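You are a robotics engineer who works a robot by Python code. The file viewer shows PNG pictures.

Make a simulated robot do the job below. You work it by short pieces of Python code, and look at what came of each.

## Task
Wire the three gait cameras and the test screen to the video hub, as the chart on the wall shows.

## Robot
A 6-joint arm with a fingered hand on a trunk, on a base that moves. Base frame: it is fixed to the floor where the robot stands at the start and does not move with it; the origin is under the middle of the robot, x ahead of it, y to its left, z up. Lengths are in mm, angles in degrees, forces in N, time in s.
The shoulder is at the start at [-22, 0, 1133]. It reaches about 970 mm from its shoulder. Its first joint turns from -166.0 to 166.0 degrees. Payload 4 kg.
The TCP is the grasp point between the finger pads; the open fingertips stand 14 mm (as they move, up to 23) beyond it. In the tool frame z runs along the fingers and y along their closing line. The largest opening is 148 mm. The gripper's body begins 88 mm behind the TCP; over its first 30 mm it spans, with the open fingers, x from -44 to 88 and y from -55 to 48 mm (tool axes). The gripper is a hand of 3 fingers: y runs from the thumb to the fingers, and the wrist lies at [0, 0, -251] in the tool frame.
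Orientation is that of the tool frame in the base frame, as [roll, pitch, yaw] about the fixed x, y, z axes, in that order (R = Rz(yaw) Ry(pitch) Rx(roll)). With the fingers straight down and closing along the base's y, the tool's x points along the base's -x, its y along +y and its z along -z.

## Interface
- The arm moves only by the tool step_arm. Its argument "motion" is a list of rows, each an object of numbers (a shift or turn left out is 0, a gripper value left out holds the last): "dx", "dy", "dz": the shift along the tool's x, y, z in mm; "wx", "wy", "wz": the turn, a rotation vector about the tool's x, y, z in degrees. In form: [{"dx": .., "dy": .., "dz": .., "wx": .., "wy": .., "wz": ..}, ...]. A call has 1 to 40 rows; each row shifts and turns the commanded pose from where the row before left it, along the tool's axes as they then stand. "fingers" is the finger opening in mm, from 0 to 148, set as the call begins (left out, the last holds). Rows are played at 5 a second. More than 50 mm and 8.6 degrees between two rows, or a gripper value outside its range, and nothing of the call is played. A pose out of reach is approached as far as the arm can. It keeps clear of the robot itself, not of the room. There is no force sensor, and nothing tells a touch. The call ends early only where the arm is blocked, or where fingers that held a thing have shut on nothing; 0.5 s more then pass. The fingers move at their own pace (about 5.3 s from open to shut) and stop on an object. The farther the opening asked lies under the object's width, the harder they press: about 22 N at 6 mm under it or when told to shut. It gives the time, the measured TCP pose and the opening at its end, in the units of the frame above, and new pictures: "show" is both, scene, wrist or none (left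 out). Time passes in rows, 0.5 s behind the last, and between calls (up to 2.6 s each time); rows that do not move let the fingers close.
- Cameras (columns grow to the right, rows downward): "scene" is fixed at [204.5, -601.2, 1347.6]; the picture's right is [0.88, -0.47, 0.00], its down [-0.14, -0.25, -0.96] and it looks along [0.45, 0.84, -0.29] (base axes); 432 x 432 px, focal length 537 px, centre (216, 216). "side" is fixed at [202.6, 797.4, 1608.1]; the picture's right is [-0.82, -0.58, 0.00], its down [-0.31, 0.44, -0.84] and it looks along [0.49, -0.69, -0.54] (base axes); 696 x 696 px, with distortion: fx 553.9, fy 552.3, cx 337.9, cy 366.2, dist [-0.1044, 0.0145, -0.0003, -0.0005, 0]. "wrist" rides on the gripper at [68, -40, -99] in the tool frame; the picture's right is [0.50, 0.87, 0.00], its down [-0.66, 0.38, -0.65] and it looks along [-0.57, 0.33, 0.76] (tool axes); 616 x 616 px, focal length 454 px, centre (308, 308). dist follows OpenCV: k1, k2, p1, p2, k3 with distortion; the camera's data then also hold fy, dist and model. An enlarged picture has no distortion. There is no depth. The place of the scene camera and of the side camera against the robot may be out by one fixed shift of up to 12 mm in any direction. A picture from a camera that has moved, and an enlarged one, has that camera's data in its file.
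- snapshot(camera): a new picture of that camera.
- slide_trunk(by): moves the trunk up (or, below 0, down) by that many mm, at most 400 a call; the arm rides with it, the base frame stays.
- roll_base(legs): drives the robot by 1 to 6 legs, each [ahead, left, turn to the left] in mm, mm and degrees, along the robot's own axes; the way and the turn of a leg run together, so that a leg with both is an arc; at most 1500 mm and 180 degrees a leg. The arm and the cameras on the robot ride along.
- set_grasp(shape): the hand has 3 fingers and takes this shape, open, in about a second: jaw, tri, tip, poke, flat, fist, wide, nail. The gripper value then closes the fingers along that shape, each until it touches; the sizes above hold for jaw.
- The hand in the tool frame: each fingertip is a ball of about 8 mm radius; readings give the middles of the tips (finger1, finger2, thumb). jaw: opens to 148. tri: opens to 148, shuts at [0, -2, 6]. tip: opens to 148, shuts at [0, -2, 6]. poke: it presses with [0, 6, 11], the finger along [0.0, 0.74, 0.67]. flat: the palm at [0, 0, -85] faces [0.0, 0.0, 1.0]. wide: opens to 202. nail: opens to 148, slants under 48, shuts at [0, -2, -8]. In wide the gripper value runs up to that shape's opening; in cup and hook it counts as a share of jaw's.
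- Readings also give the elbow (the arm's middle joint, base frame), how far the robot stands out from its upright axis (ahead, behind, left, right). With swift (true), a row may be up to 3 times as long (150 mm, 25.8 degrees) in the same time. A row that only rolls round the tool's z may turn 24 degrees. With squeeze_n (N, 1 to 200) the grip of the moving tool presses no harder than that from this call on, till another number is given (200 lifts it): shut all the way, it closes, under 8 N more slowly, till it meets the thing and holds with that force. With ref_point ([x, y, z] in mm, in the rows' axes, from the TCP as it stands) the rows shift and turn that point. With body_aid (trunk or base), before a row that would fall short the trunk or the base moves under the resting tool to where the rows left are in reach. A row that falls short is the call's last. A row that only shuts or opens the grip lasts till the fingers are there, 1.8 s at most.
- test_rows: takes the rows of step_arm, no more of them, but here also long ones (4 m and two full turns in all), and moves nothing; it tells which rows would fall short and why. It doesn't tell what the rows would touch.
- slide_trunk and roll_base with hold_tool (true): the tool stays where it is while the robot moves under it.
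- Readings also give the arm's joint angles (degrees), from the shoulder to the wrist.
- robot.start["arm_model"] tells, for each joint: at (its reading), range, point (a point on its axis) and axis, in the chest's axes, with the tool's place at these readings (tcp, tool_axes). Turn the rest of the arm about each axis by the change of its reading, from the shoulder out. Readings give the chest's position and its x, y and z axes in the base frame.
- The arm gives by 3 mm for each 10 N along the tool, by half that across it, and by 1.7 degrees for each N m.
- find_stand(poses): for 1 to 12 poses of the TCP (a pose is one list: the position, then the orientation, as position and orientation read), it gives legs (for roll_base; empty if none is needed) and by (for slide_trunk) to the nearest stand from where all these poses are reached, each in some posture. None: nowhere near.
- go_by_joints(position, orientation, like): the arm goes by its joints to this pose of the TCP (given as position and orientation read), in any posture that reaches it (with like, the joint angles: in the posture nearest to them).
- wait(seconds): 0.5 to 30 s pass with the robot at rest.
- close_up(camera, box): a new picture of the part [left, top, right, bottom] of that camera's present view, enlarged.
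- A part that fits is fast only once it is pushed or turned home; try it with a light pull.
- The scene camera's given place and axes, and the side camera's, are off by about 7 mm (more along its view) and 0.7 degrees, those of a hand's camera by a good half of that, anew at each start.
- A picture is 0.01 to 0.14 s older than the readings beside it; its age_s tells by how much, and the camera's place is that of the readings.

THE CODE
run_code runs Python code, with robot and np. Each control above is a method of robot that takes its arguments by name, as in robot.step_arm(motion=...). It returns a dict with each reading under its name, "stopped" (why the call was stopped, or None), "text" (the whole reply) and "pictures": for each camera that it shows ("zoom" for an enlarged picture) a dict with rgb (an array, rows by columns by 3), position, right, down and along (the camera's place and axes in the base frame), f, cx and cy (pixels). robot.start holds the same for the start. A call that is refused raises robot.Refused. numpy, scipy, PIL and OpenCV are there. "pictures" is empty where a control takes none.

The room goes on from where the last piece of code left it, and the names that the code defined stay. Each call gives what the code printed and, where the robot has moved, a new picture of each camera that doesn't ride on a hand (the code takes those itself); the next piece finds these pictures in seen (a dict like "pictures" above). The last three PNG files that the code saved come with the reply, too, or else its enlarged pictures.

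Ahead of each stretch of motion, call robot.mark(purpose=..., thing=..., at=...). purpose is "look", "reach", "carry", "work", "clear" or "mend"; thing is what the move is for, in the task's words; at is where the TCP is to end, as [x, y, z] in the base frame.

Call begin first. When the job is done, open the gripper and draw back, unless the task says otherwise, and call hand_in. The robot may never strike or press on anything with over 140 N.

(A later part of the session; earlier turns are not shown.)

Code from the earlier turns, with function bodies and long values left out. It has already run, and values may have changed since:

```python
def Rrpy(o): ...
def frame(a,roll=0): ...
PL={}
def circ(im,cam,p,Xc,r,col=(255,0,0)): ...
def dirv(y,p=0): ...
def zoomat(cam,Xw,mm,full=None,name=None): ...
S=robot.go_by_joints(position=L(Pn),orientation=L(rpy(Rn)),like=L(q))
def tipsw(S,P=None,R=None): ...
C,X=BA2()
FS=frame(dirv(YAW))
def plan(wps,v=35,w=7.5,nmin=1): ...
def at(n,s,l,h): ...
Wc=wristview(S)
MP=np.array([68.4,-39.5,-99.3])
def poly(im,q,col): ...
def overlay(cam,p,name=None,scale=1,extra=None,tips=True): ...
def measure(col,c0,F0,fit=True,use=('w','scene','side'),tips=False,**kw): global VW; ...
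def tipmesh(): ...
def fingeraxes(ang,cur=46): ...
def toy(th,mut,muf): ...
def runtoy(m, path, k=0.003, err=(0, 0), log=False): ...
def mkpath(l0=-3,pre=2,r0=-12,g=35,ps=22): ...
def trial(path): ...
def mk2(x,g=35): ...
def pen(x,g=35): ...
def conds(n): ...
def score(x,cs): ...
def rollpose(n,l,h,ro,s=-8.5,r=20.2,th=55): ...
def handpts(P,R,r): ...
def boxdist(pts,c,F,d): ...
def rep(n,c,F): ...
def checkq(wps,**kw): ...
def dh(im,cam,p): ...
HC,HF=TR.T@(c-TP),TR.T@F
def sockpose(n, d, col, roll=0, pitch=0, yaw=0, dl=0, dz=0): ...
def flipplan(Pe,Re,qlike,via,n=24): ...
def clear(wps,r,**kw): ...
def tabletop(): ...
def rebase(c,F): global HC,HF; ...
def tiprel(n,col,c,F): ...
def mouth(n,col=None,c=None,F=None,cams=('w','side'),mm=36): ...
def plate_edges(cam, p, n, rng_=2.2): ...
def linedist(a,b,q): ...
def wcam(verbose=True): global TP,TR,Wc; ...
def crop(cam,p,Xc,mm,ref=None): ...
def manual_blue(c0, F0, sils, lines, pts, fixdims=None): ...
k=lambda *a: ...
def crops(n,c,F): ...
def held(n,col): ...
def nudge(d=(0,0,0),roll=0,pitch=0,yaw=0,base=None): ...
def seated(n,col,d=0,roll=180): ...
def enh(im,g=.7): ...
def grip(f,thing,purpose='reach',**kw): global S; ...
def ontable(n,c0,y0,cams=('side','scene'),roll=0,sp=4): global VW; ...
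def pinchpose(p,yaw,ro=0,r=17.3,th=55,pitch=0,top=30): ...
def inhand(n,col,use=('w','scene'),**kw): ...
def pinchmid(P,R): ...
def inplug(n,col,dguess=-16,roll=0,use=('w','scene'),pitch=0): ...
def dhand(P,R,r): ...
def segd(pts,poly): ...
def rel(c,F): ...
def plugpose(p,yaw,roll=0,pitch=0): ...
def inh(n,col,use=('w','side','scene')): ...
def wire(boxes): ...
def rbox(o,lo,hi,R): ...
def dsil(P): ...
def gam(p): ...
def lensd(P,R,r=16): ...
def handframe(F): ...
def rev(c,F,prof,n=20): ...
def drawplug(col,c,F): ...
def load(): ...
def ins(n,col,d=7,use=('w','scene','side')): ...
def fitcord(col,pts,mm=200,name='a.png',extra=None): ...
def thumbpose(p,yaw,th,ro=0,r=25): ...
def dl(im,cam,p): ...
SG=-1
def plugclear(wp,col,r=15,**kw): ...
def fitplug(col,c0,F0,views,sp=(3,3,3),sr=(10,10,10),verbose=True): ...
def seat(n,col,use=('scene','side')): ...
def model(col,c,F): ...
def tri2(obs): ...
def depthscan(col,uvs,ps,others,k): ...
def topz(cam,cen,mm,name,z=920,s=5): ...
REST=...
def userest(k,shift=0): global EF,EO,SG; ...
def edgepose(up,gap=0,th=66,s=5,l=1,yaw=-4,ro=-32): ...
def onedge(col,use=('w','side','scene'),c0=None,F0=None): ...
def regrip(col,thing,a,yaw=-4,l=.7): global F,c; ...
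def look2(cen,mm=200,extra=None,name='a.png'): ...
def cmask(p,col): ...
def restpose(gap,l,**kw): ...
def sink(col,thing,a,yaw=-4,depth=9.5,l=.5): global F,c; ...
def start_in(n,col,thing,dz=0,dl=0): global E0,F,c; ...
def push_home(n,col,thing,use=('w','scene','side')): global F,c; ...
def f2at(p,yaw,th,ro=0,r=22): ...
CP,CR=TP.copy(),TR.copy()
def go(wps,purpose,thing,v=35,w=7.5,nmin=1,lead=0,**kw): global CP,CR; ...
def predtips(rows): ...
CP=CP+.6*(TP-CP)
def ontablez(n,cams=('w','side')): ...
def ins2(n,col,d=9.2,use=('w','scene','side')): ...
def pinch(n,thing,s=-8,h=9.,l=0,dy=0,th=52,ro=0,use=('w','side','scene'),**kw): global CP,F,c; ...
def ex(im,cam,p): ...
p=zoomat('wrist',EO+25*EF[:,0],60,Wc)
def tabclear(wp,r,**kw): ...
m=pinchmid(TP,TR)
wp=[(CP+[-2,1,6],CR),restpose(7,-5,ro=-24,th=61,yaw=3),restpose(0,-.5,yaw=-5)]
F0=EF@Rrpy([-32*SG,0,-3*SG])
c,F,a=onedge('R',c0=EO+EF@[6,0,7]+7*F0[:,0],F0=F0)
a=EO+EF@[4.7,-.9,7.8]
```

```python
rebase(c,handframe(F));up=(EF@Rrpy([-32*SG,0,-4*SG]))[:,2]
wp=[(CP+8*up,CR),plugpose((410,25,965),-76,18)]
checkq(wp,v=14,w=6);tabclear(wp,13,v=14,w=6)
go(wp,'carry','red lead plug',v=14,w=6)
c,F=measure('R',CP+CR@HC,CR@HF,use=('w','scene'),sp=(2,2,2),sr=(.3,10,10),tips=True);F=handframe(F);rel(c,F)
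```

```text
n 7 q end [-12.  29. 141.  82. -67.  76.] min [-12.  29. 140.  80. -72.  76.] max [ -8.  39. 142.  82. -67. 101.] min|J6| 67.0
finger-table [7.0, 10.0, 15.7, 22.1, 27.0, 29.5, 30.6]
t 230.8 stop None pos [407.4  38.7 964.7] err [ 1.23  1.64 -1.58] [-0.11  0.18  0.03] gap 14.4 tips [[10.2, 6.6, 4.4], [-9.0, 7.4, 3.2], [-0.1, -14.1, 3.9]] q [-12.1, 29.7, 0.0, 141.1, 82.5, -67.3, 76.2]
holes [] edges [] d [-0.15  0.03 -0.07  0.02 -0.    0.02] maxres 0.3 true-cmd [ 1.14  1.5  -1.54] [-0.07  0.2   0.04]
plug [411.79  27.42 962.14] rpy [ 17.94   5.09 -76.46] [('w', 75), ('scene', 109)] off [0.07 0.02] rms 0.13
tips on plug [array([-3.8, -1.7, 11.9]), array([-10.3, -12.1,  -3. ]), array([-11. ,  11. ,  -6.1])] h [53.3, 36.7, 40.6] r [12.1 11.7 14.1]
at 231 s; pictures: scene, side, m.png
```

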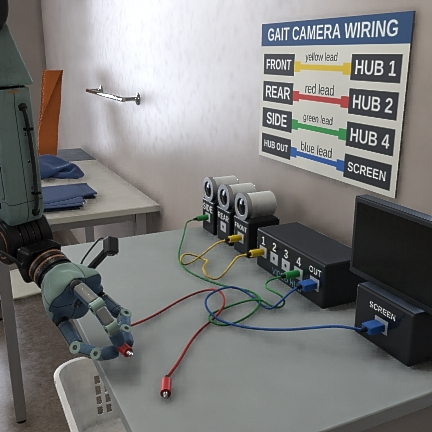

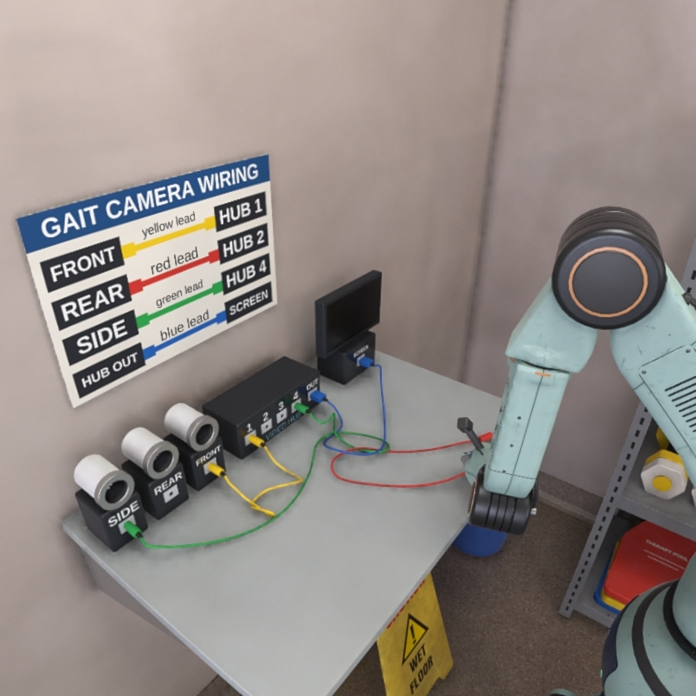

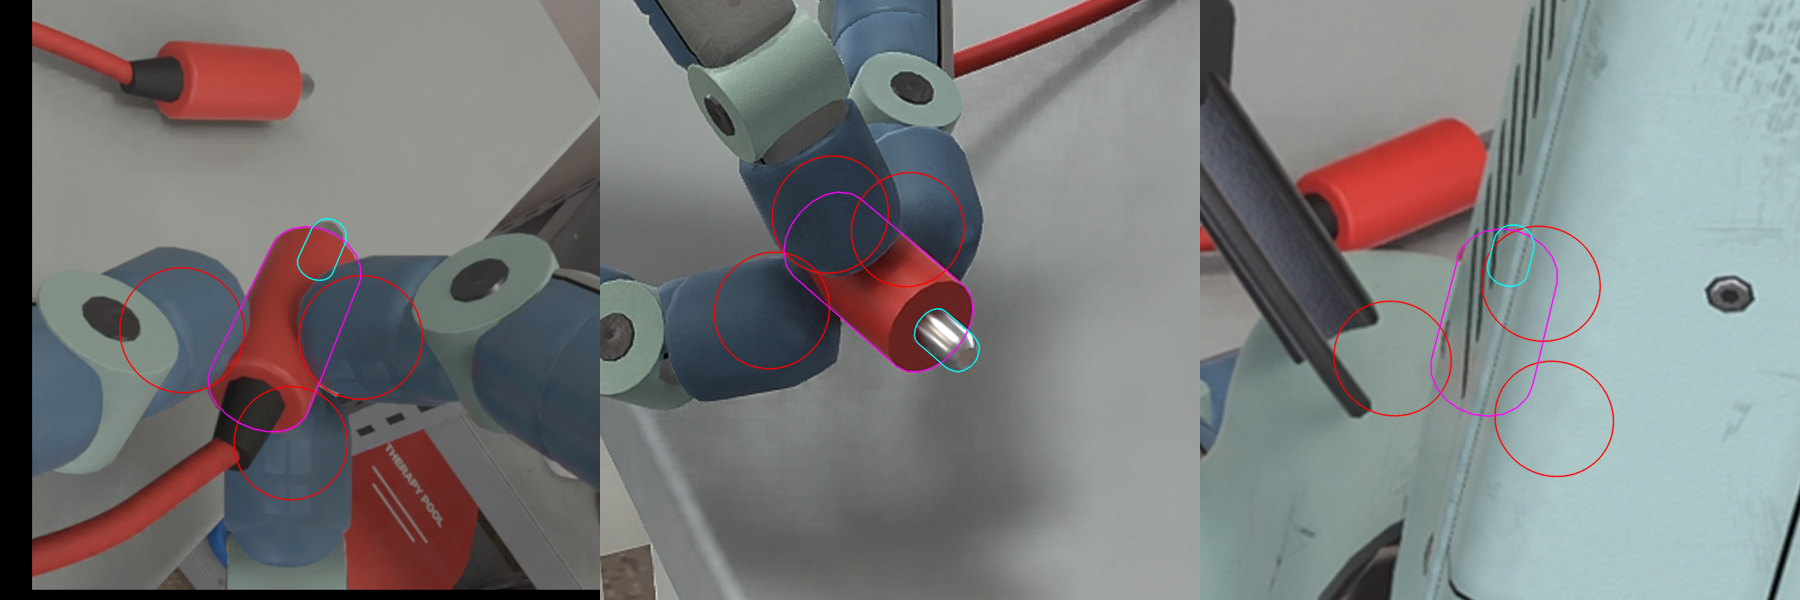

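```python
CP=CP+.5*(TP-CP);HC,HF=TR.T@(c-TP),TR.T@F
wp=[plugpose((470,240,1000),-53,6),plugpose((590,395,1005),-21,0),plugpose((715,438,985),-5,0),sockpose('REAR',-14,'R',dz=4),sockpose('REAR',-7,'R')]
checkq(wp,v=34,w=6);clear(wp,13,v=34,w=6);print(lensd(*sockpose('REAR',10,'R'),13))
go(wp,'carry','red lead plug',v=34,w=6)
c,F=inh('REAR','R')
```

```text
n 18 q end [-27.  49.  91.  43. -44.  34.] min [-44.  28.  91.  43. -76.  33.] max [-13.  49. 141.  94. -44.  76.] min|J6| 44.0
min finger height, finger-panel, cam height, cam-panel, wrist height [ 31.41  32.43 112.99 123.14 127.69]
67.6
t 234.9 stop None pos [752.6 437.8 962.5] err [-0.34  0.53  0.58] [-0.3   0.09 -0.18] gap 15.8 tips [[9.4, 5.5, 3.5], [-9.7, 7.3, 4.1], [-0.1, -14.1, 3.9]] q [-27.6, 49.0, 0.0, 90.9, 43.7, -44.3, 32.8]
holes ['REAR'] edges [('REAR', 23), ('FRONT', 21), ('H1', 12), ('H2', 3), ('H3', 8)] d [ 0.1  -0.11  0.61 -0.06  0.01 -0.01] maxres 1.0 true-cmd [-0.26  0.17  0.79] [-0.39 -0.02 -0.18]
plug [764.52 437.88 959.72] rpy [ 0.    0.74 -1.19] [('w', 67), ('scene', 71), ('side', 80)] off [-0.02  0.3   0.33] rms 0.19
tip in socket frame [-7.53  0.46 -0.52] centre [-30.72  -0.09  -0.22] angles [0.   0.74 1.38]
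[array([-5. , -0.8, 12. ]), array([ -9.7, -11.9,  -2.9]), array([-10.3,  11.4,  -5.3])]
at 235 s; pictures: scene, side, m.png, t.png
```

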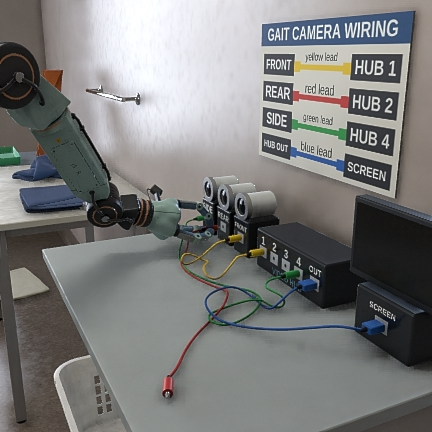

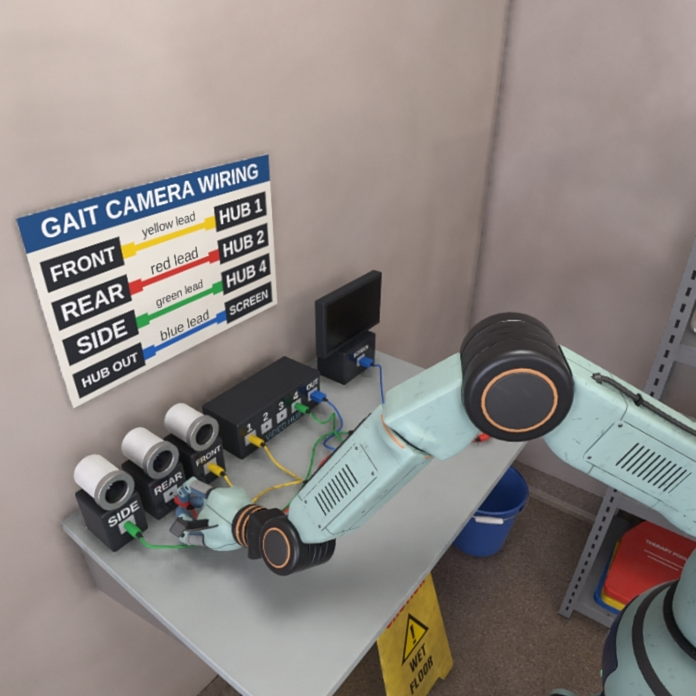

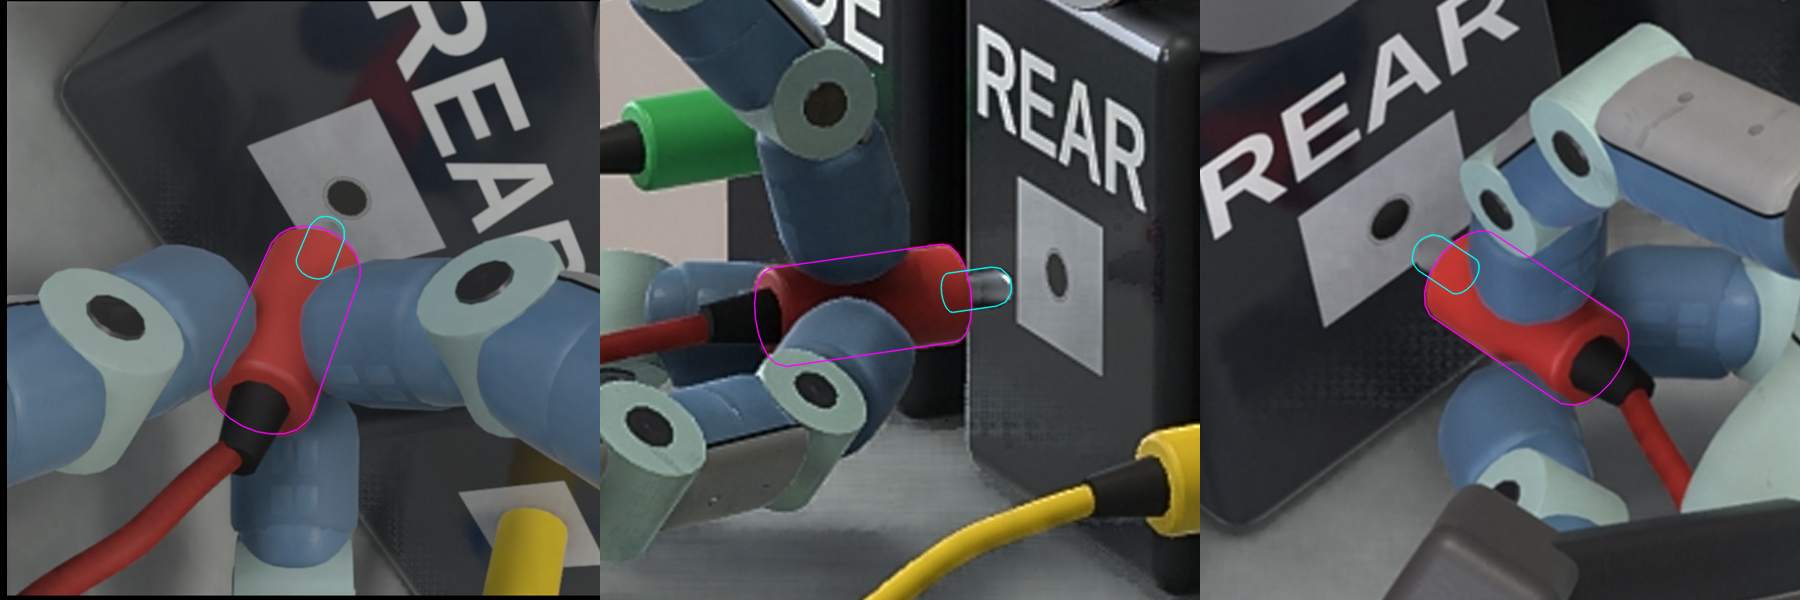

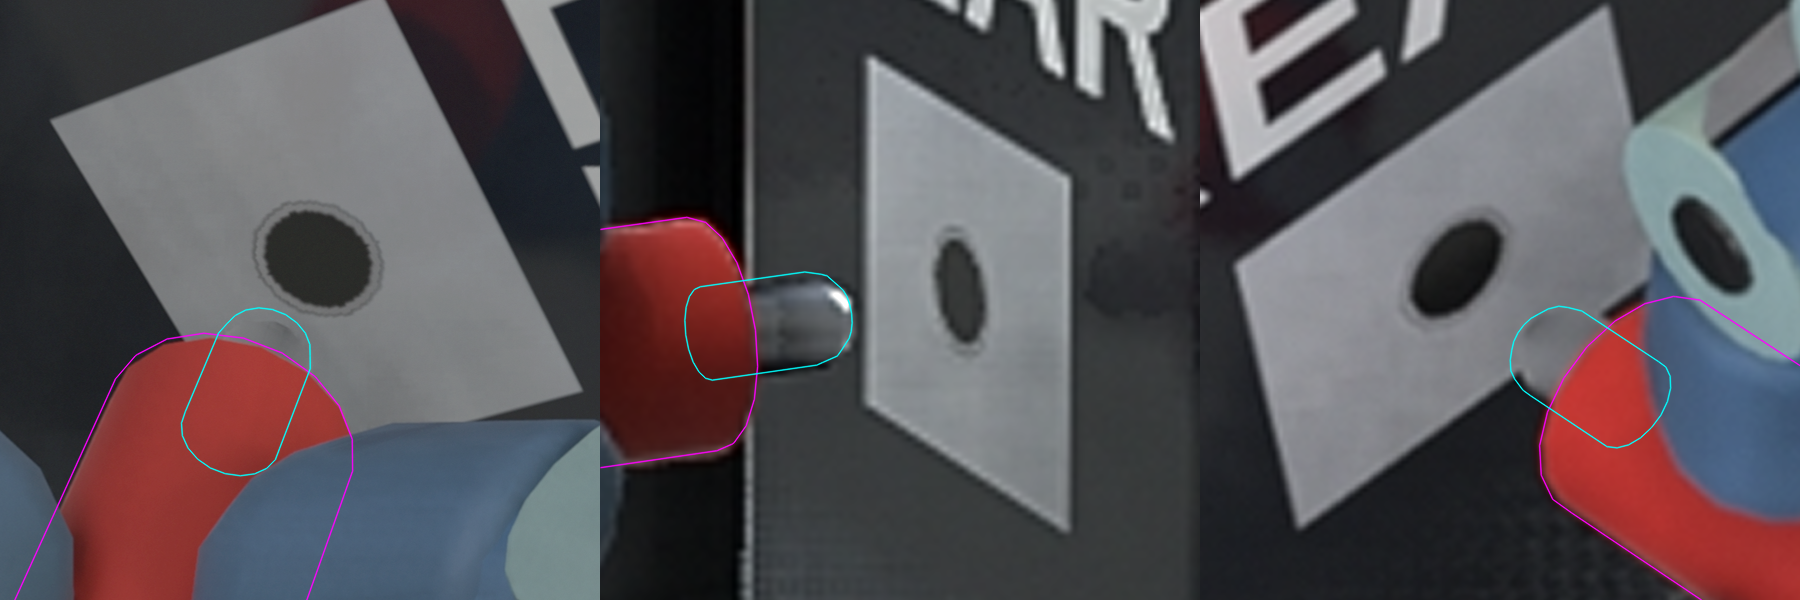

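```python
start_in('REAR','R','red lead plug',dz=-.15,dl=.1)
```

```text
clock: 236.4
position: [760.8, 435.7, 962.8]
orientation: [125.0, -54.7, 57.1]
finger_gap: 0.0
shape: jaw
fingertips: [[-8.3, -3.8, -5.7], [-4.0, 8.2, 4.2], [-0.2, -9.9, 4.7]]
joint angles: [-27.4, 50.3, 0.0, 88.7, 44.9, -44.5, 32.0]
elbow: [330.7, 331.7, 1309.0]
joints allow a turn about the tool's z of: [140.0, -200.0]
trunk travel left (down, up): [-282.0, 35.0]
robot x, y, heading: [51.0, 186.1, -0.1]
stands out: [728.0, 273.0, 350.0, 260.0]
chest position: [-1.8, 187.7, 1136.6]
chest axes: [[0.9922, 0.0, -0.1244], [0.0, 1.0, 0.0], [0.1244, 0.0, 0.9922]]
stopped in row 4: the held thing left the tool; the commanded pose is now the measured one
holes ['REAR'] edges [('REAR', 34), ('FRONT', 5), ('H1', 9)] d [ 0.51  0.03  0.38 -0.05  0.04  0.01] maxres 1.9 true-cmd [ 0.65  0.95 -1.14] [-0.   -0.07  0.06]
Traceback (most recent call last):
  File "code21", line 81, in measure
    c,F=fitplug(col,c0,F0,[v for v in VW if v[0] in use],**kw) if fit else (c0,F0)
        ~~~~~~~^^^^^^^^^^^^^^^^^^^^^^^^^^^^^^^^^^^^^^^^^^^^^^^
  File "code116", line 3, in fitplug
    c,F=_fit0(col,c0,F0,views,sp,sr,False)
        ~~~~~^^^^^^^^^^^^^^^^^^^^^^^^^^^^^
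  File "code21", line 57, in fitplug
    x=least_squares(res,x).x
      ~~~~~~~~~~~~~^^^^^^^
  File "code21", line 56, in res
    return np.r_[np.concatenate(r),x[:3]/sp,x[3:]/sr]
                 ~~~~~~~~~~~~~~^^^
ValueError: need at least one array to concatenate
at 237 s; pictures: scene, side, 2203_zoom.png, 2205_zoom.png, 2207_zoom.png
```

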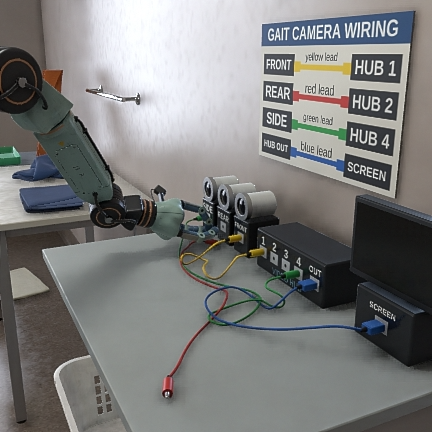

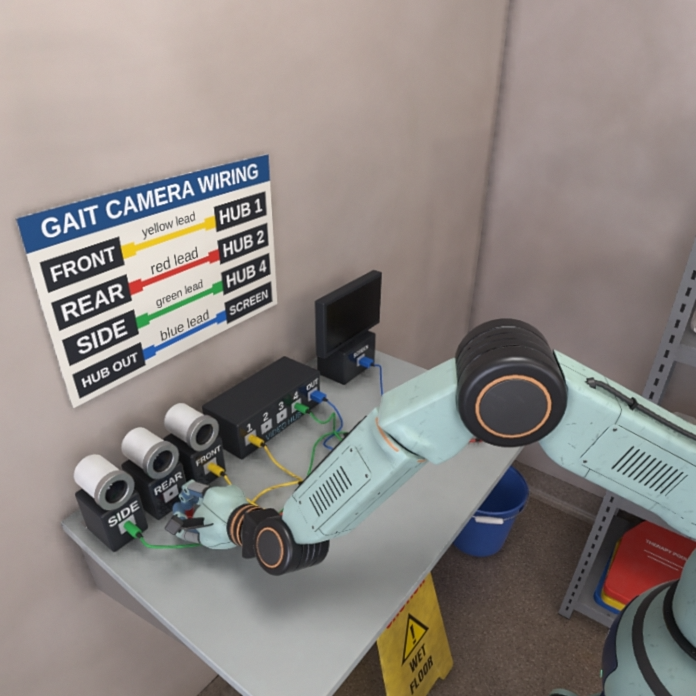

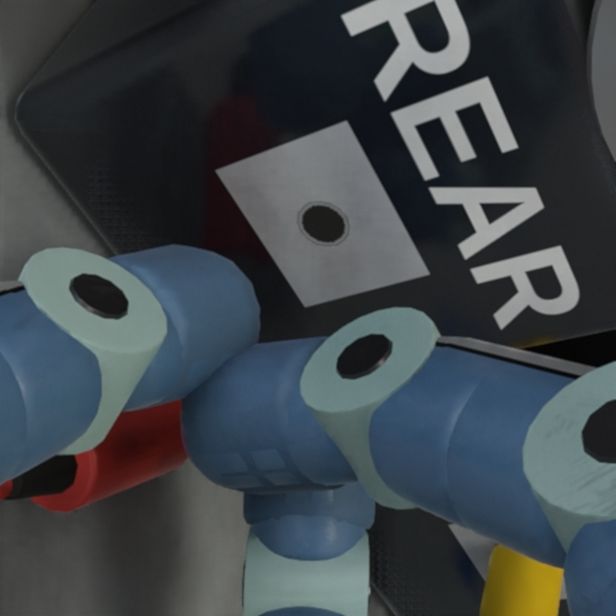

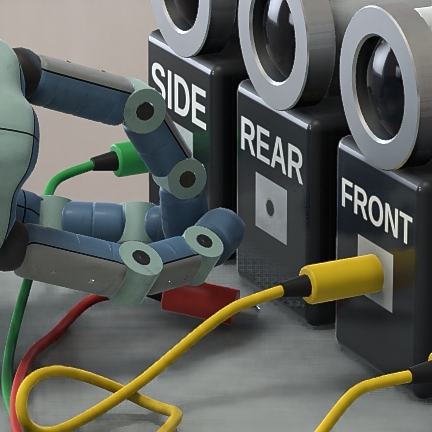

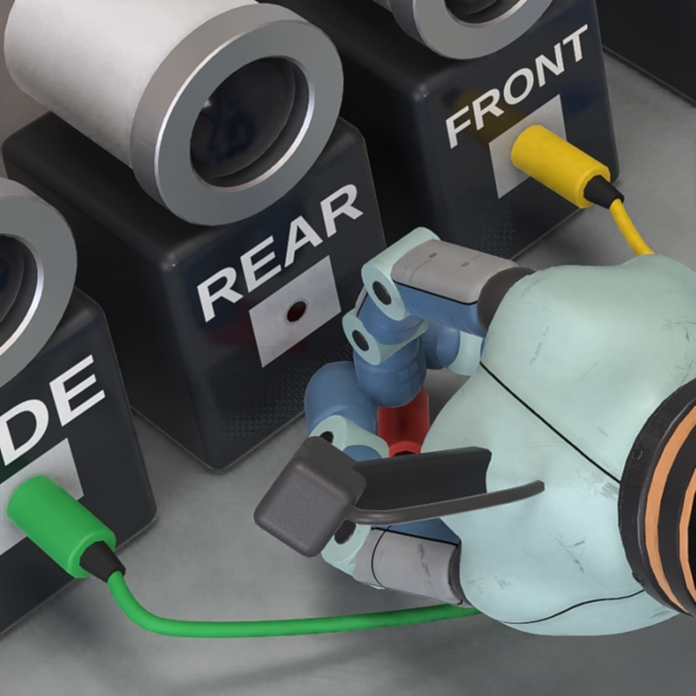

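```python
p=zoomat('scene',np.array([770,430,935.]),120);
c,F=ontable('R2',(765,425),-40,cams=('w','scene','side'),sp=8);look2((760,425,935),150)
```

```text
plug [762.1  432.25 928.93] rpy [ -0.11   7.63 -39.43] [('w', 76), ('scene', 79), ('side', 29)] off [ 0.04  0.02 -0.03] rms 0.54
at 237 s; pictures: m.png, a.png
```

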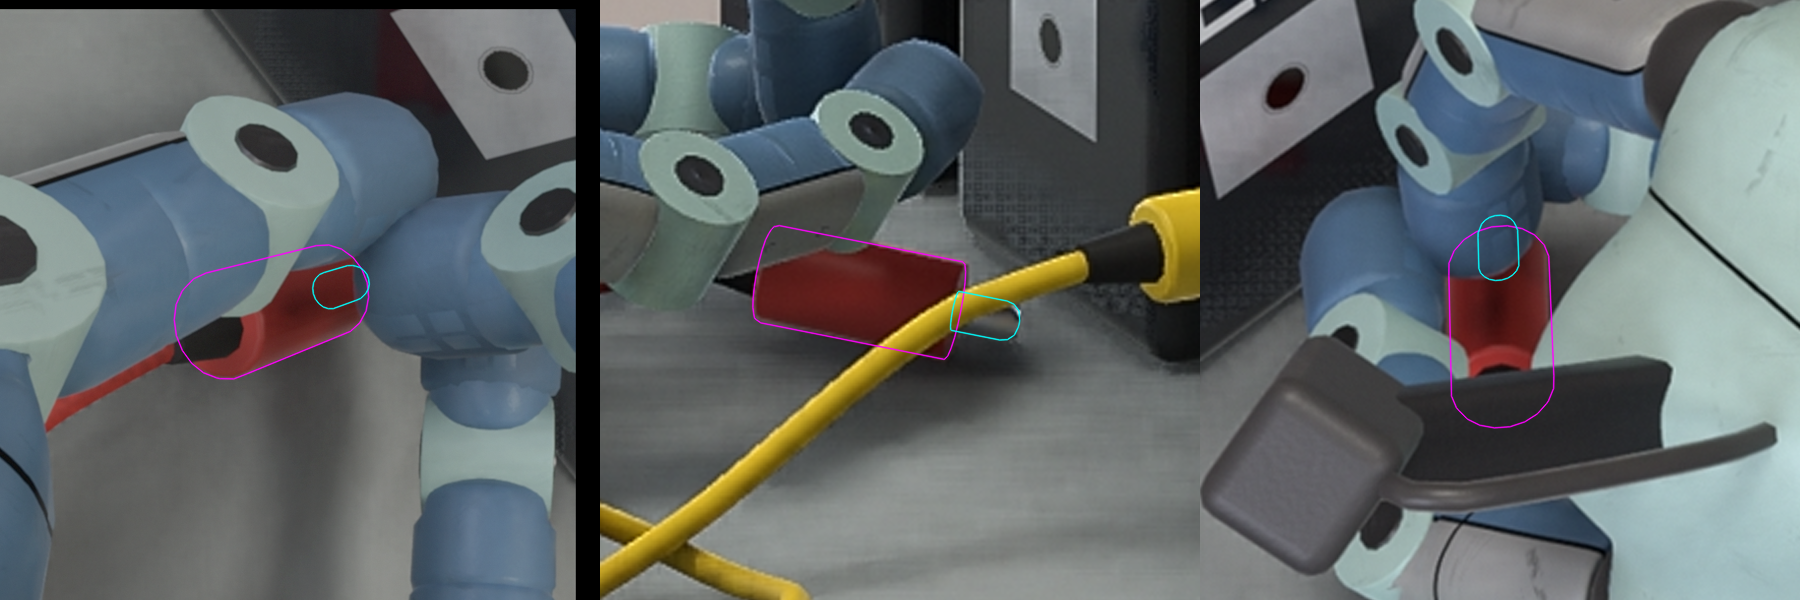

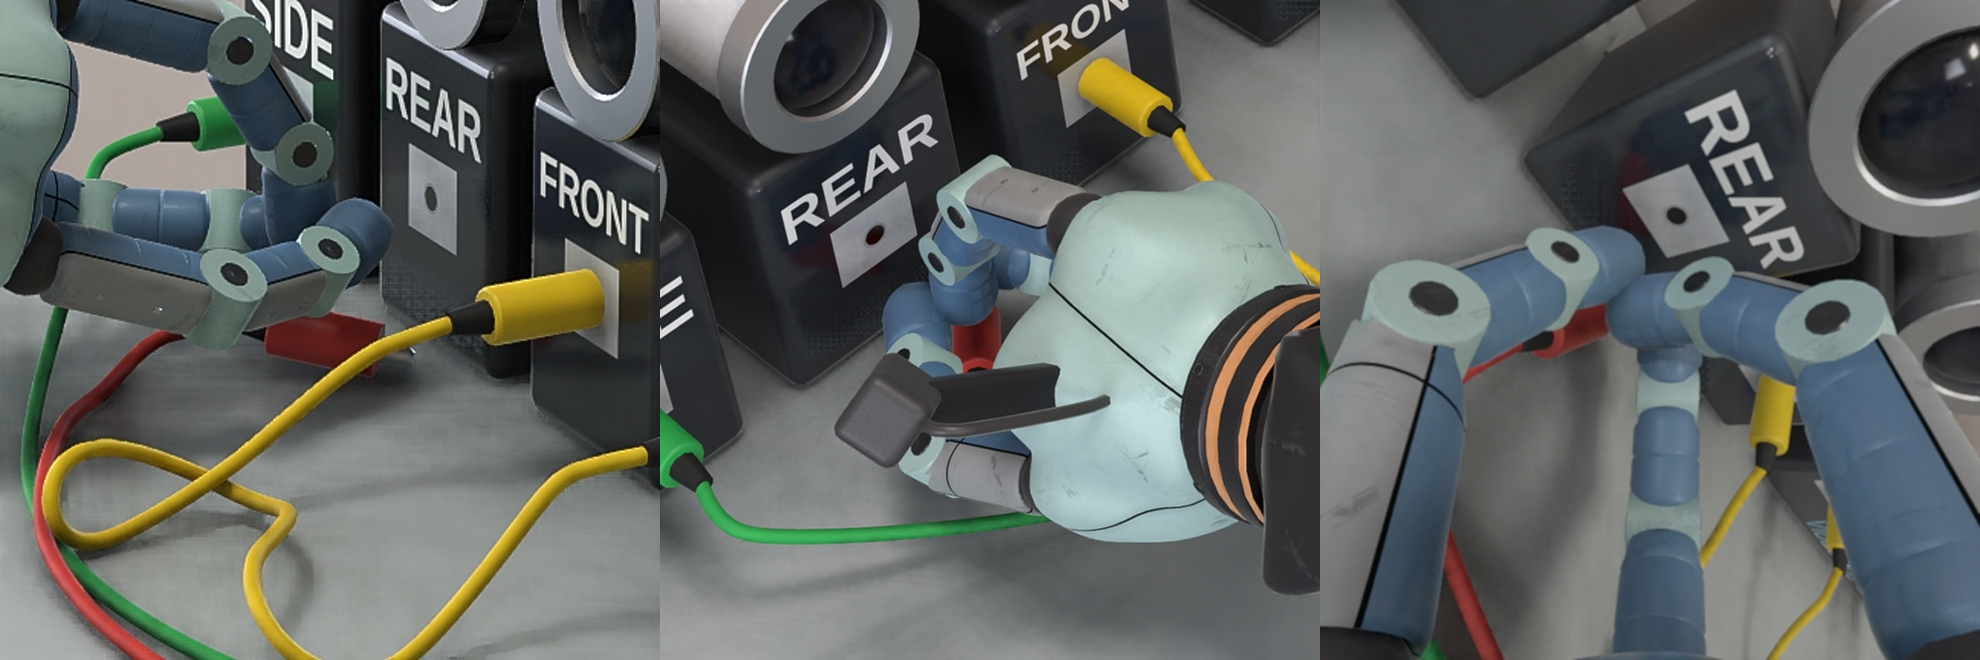

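```python
def camd(pts):
    d=[]
    for n in ('SIDE','REAR','FRONT'):
        v=(np.atleast_2d(pts)-X[n])@FS
        d.append(np.sqrt(np.maximum(-v[:,0],0)**2+np.maximum(abs(v[:,1])-30,0)**2+np.maximum(v[:,2]-43,0)**2).min())
        d.append(np.hypot(np.maximum(-v[:,0]-3,0),np.maximum(np.hypot(v[:,1],v[:,2]-71.5)-29.5,0)).min())
    return round(min(d),1)
def plugd(pts,names):
    d=[]
    for n in names:
        v=(np.atleast_2d(pts)-X[n])@FS;d.append(np.hypot(np.maximum(-v[:,0]-38,0),np.maximum(np.hypot(v[:,1],v[:,2])-7,0)).min())
    return round(min(d),1)
def allclear(wp,r,names,**kw):
    o=plan(wp,**kw)[0];hp=[handpts(P,R,r) for P,R in o]
    print('finger-cams',[camd(h) for h in hp],'\nhandcam-cams',[camd(P+R@MP) for P,R in o],'\nfinger-plugs',[plugd(h,names) for h in hp])
PL['R2']=(np.array([763,433,927.]),-39.)
wp=[pinchpose(at('R2',-12,0,26),-35,r=16.5,th=52)]
checkq(wp,v=10,w=6);allclear(wp,19,('SIDE','FRONT'),v=10,w=6);allclear([pinchpose(at('R2',-8,0,9),-37,r=16.5,th=52)],19,('SIDE','FRONT'),v=10,w=6)
```

```text
n 8 q end [-33.  59.  55. 113. -57. -15.] min [-33.  50.  55.  48. -57. -15.] max [-28.  59.  88. 113. -43.  30.] min|J6| 43.0
finger-cams [np.float64(22.5), np.float64(22.7), np.float64(23.3), np.float64(24.2), np.float64(25.2), np.float64(26.4), np.float64(27.2), np.float64(27.5)] 
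handcam-cams [np.float64(109.3), np.float64(103.4), np.float64(92.8), np.float64(81.3), np.float64(69.3), np.float64(57.0), np.float64(49.6), np.float64(47.2)] 
finger-plugs [np.float64(48.8), np.float64(48.8), np.float64(44.7), np.float64(40.2), np.float64(35.4), np.float64(30.3), np.float64(27.1), np.float64(26.0)]
finger-cams [np.float64(22.3), np.float64(22.3), np.float64(22.4), np.float64(22.6), np.float64(23.1), np.float64(23.9), np.float64(24.4), np.float64(24.6)] 
handcam-cams [np.float64(109.2), np.float64(102.6), np.float64(90.9), np.float64(78.3), np.float64(65.1), np.float64(51.7), np.float64(43.6), np.float64(40.9)] 
finger-plugs [np.float64(48.8), np.float64(49.1), np.float64(45.2), np.float64(40.5), np.float64(35.1), np.float64(29.9), np.float64(27.2), np.float64(26.5)]
at 237 s; pictures: none, as the robot has not moved
```

```python
wp=[pinchpose(at('R2',-14,0,32),-22,r=16.5,th=57),pinchpose(at('R2',-9,0,21),-37,r=16.5,th=52)]
go(wp,'mend','red lead plug',v=10,w=6,fingers=22.5)
wcam();c,F=ontable('R2',PL['R2'][0],PL['R2'][1],cams=('w','scene'));rel(c,F);look2((745,435,935),150)
```

```text
t 238.8 stop None pos [755.9 438.9 950.4] err [-0.39  0.45 -0.8 ] [ 0.01  0.04 -0.05] gap 22.2 tips [[16.1, 10.7, 5.5], [-16.8, 8.9, 6.4], [0.0, -19.8, 6.2]] q [-33.0, 61.5, 0.0, 52.1, 114.7, -59.0, -15.1]
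holes ['REAR'] edges [('REAR', 36), ('FRONT', 7)] d [-0.83 -0.27 -0.38 -0.01 -0.02  0.1 ] maxres 2.0 true-cmd [ 0.16  0.6  -2.01] [0.1  0.07 0.06]
plug [762.22 432.55 929.02] rpy [ -0.45   8.41 -39.19] [('w', 150), ('scene', 98)] off [0.22 0.17] rms 0.17
tips on plug [array([ 2.9,  0.5, 32.7]), array([-10.3, -14.8,   6.7]), array([-11.6,  18.4,   7.1])] h [41.0, 17.3, 17.6] r [19.3 19.  19.8]
at 239 s; pictures: scene, side, m.png, a.png
```

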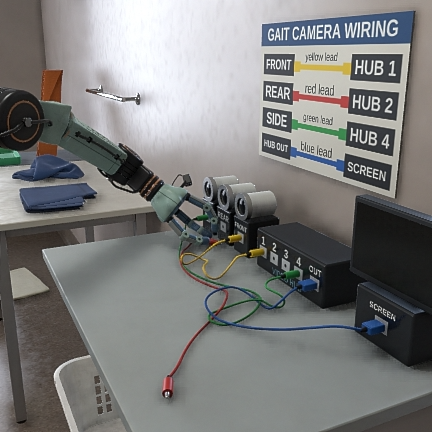

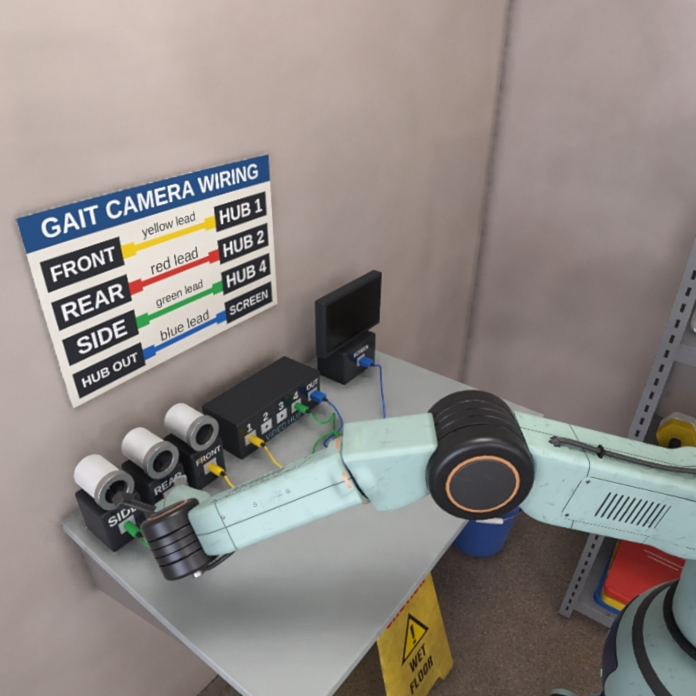

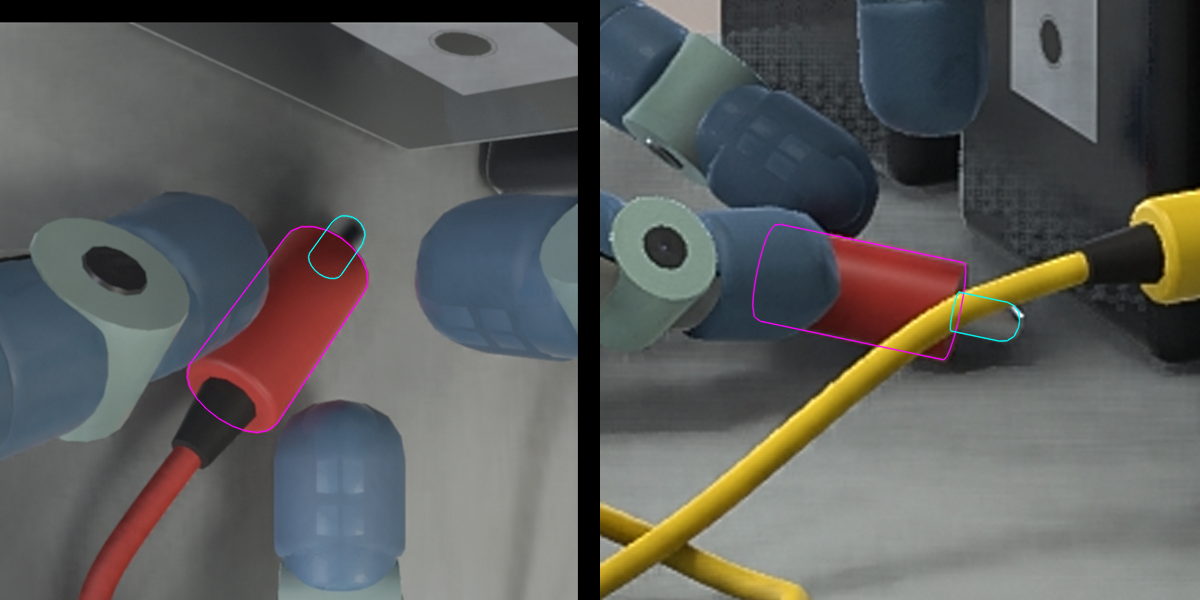

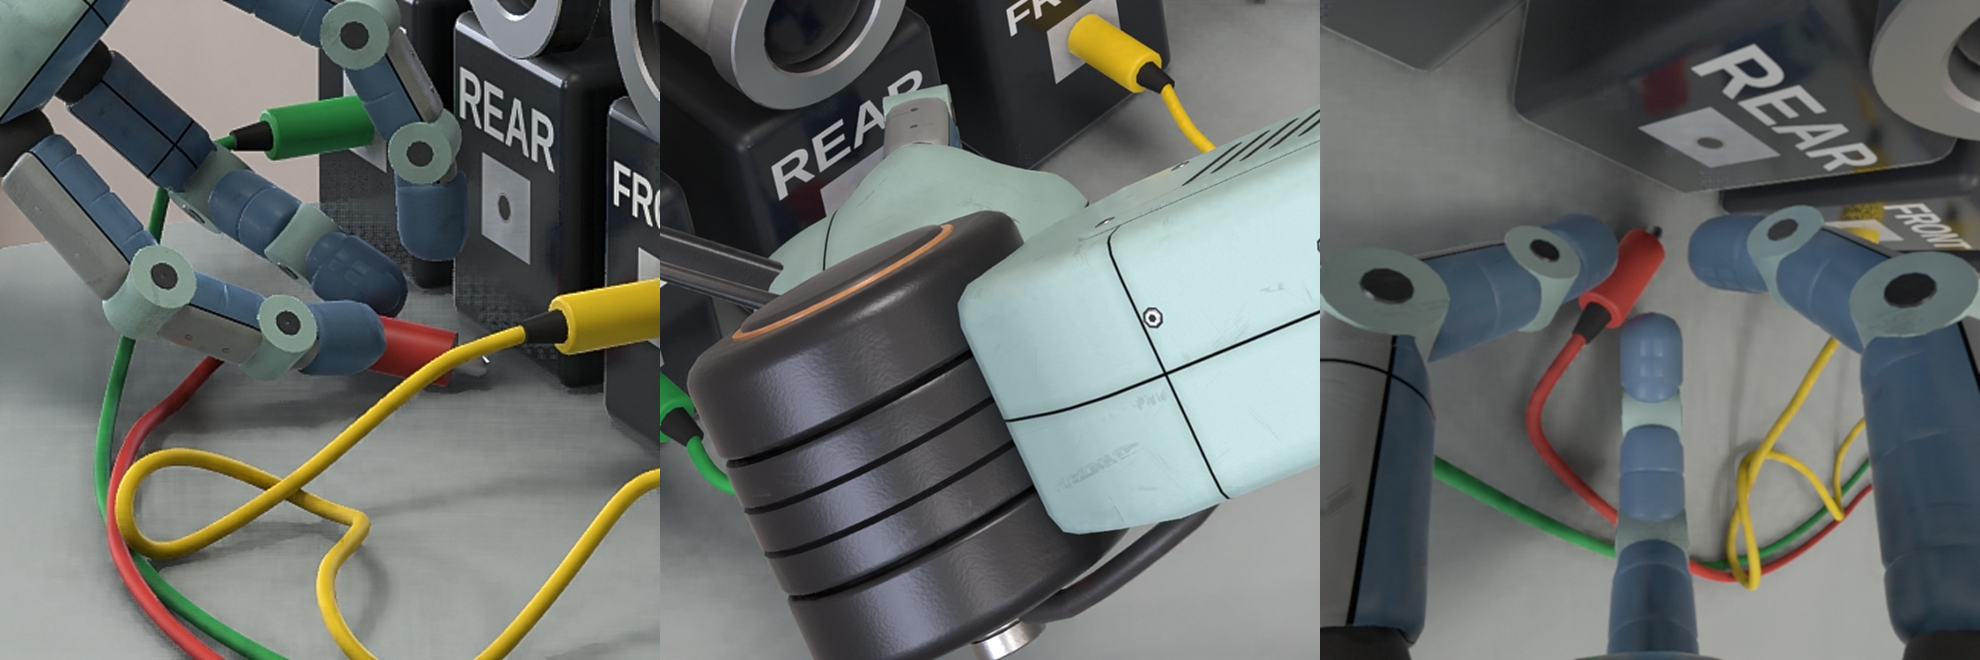

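```python
CP=CP+.7*(TP-CP);yw=PL['R2'][1];c0,F0=c,F
go([pinchpose(at('R2',-8,0,9),yw+1,r=16.5,th=52)],'mend','red lead plug',v=6,w=5)
c,F=measure('R',c0,F0,use=('w','scene'),sp=(1,1,1),sr=(.3,2,2),tips=True);rel(c,F)
t_=np.array([F.T@(t-c) for t in tipsw(S,TP,TR)])
if abs(t_[1,0]-t_[2,0])<4 and -11<t_[1:,0].mean()<-6 and t_[1:,2].mean()<.5:
    grip(12,'red lead plug',purpose='mend',squeeze_n=4.5)
    c,F=measure('R',c,F,use=('w','scene'),sp=(2,2,1),sr=(.3,5,5),tips=True);rel(c,F);rebase(c,handframe(F))
```

```text
t 239.5 stop None pos [757.4 437.3 940.7] err [ 1.11 -0.09  1.5 ] [ 0.1  -0.16  0.11] gap 22.3 tips [[16.1, 10.7, 5.5], [-17.6, 9.6, 6.4], [0.0, -19.8, 6.2]] q [-33.0, 63.2, 0.0, 50.1, 114.9, -59.8, -14.7]
holes ['REAR'] edges [('REAR', 30), ('FRONT', 8)] d [-0.43 -0.05  0.03  0.03 -0.09  0.03] maxres 1.7 true-cmd [1.41 0.73 0.5 ] [ 0.02 -0.09  0.17]
plug [762.41 432.28 929.06] rpy [ -0.62   9.02 -40.25] [('w', 185), ('scene', 57)] off [0.05 0.13] rms 0.17
tips on plug [array([ 5.2,  0.6, 23.6]), array([ -7.7, -15.7,  -3. ]), array([-9. , 18.5, -2.2])] h [31.5, 7.5, 8.1] r [19.3 20.  19.8]
t 240.2 stop None pos [756.7 438.9 939.7] err [0.41 1.51 0.5 ] [0.08 0.04 0.31] gap 17.0 tips [[10.7, 5.8, 4.1], [-13.1, 8.4, 5.1], [-0.5, -15.2, 5.1]] q [-33.0, 63.2, 0.0, 50.2, 114.9, -59.7, -14.7]
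holes ['REAR'] edges [('REAR', 34), ('FRONT', 8)] d [ 0.68 -0.31 -1.02  0.04 -0.01 -0.02] maxres 1.7 true-cmd [ 0.95  1.01 -0.45] [ 0.05 -0.04  0.24]
plug [763.16 433.13 929.59] rpy [ -0.57   7.8  -40.04] [('w', 75), ('scene', 51)] off [ 0.16 -0.03] rms 0.17
tips on plug [array([ 0.6,  0.8, 16.5]), array([ -7.8, -13.6,  -0.8]), array([-9.2, 13.1, -1.4])] h [25.8, 10.0, 9.3] r [12.2 15.6 15.2]
at 240 s; pictures: scene, side, m.png
```

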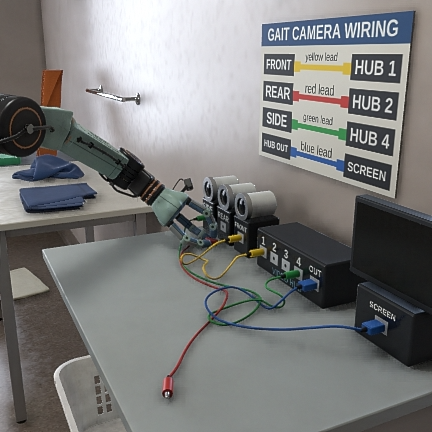

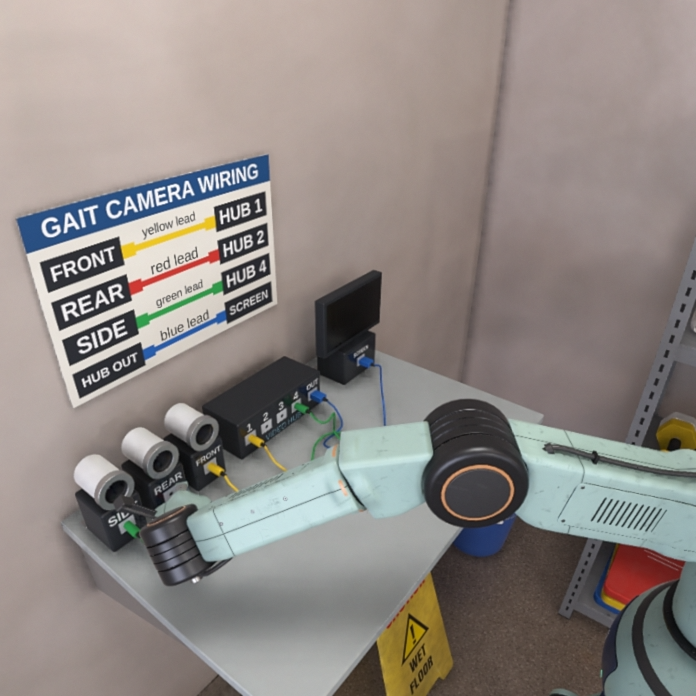

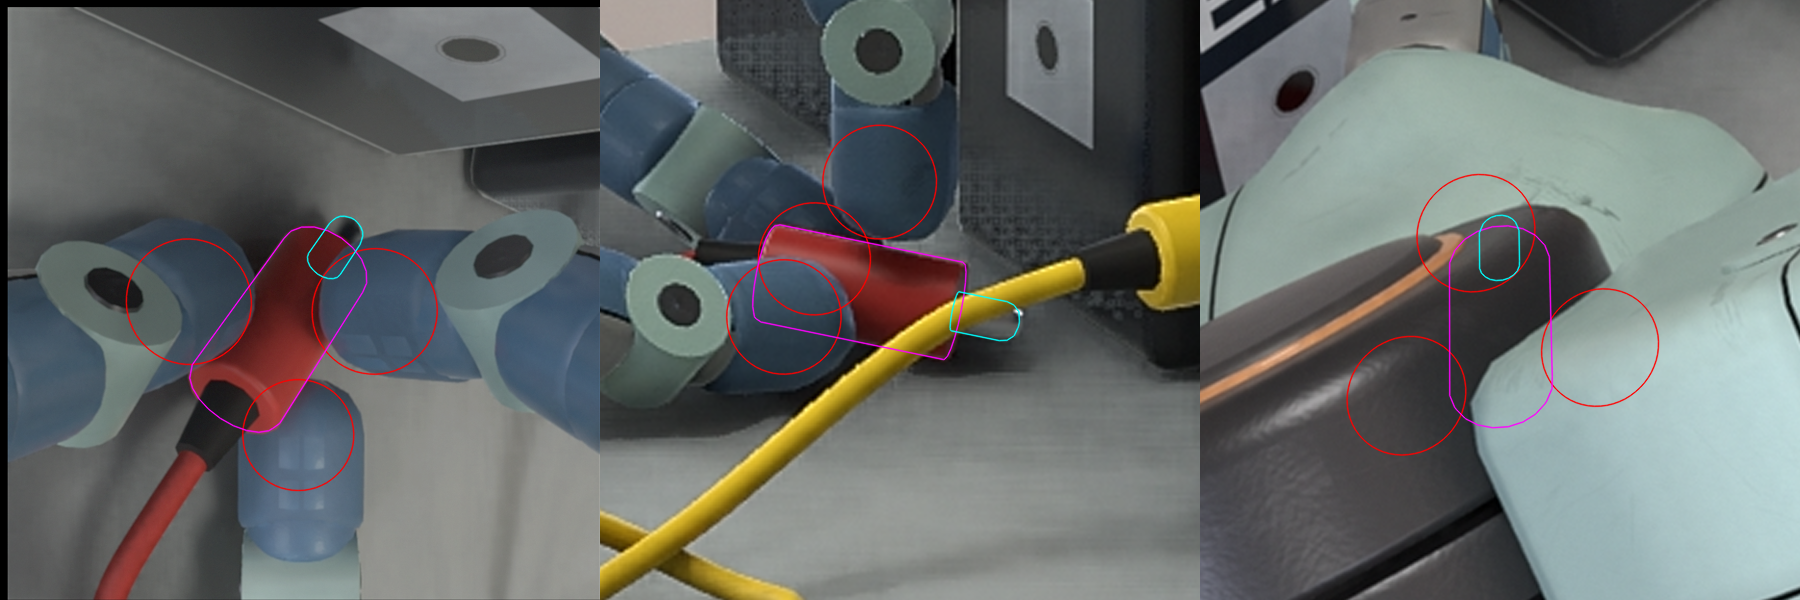

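```python
wp=[(CP+[-1,1,7],CR),sockpose('REAR',-9,'R',yaw=-10,dz=0),sockpose('REAR',-5.5,'R')]
checkq(wp,v=9,w=6.5);allclear(wp,14,('SIDE','FRONT'),v=9,w=6.5)
go(wp,'mend','red lead plug',v=9,w=6.5,lead=1)
c,F=inhand('REAR','R',use=('w','side','scene'),sp=(2,2,2),sr=(.3,10,10))
```

```text
n 10 q end [-26.  46.  88.  55. -30.  21.] min [-33.  46.  50.  55. -60. -15.] max [-26.  63.  88. 115. -30.  21.] min|J6| 30.0
finger-cams [np.float64(28.3), np.float64(29.1), np.float64(29.4), np.float64(29.3), np.float64(29.2), np.float64(29.2), np.float64(29.1), np.float64(27.7), np.float64(26.2), np.float64(25.7)] 
handcam-cams [np.float64(40.2), np.float64(40.9), np.float64(44.8), np.float64(55.3), np.float64(69.2), np.float64(82.9), np.float64(93.5), np.float64(99.8), np.float64(102.3), np.float64(103.0)] 
finger-plugs [np.float64(28.2), np.float64(26.9), np.float64(27.1), np.float64(31.3), np.float64(37.6), np.float64(43.0), np.float64(47.1), np.float64(51.6), np.float64(53.9), np.float64(52.2)]
t 242.9 stop None pos [756.  436.3 969.7] err [-1.27 -0.64  1.36] [-0.1  -0.14 -0.02] gap 14.9 tips [[10.1, 6.2, 4.0], [-13.1, 8.4, 6.5], [-0.5, -14.4, 6.4]] q [-26.0, 45.5, 0.0, 87.9, 55.0, -29.8, 20.9]
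holes ['REAR'] edges [('REAR', 22), ('FRONT', 20), ('H1', 12), ('H2', 3), ('H3', 9)] d [-0.63 -0.62  0.66  0.06 -0.01  0.03] maxres 2.3 true-cmd [-0.02  0.75  0.83] [-0.1  -0.13  0.06]
plug [767.55 437.01 960.31] rpy [ 0.01 -0.16 -0.59] [('w', 59), ('scene', 85), ('side', 50)] off [0.04 0.11 0.09] rms 0.18
tip in socket frame [-4.47 -0.02  0.43] centre [-27.66  -0.82   0.37] angles [ 0.01 -0.16  1.98]
[array([-0.9,  0.1, 17.1]), array([ -8.3, -13.1,  -0.8]), array([-8.6, 13. , -0.7])]
at 243 s; pictures: scene, side, m.png, t.png
```

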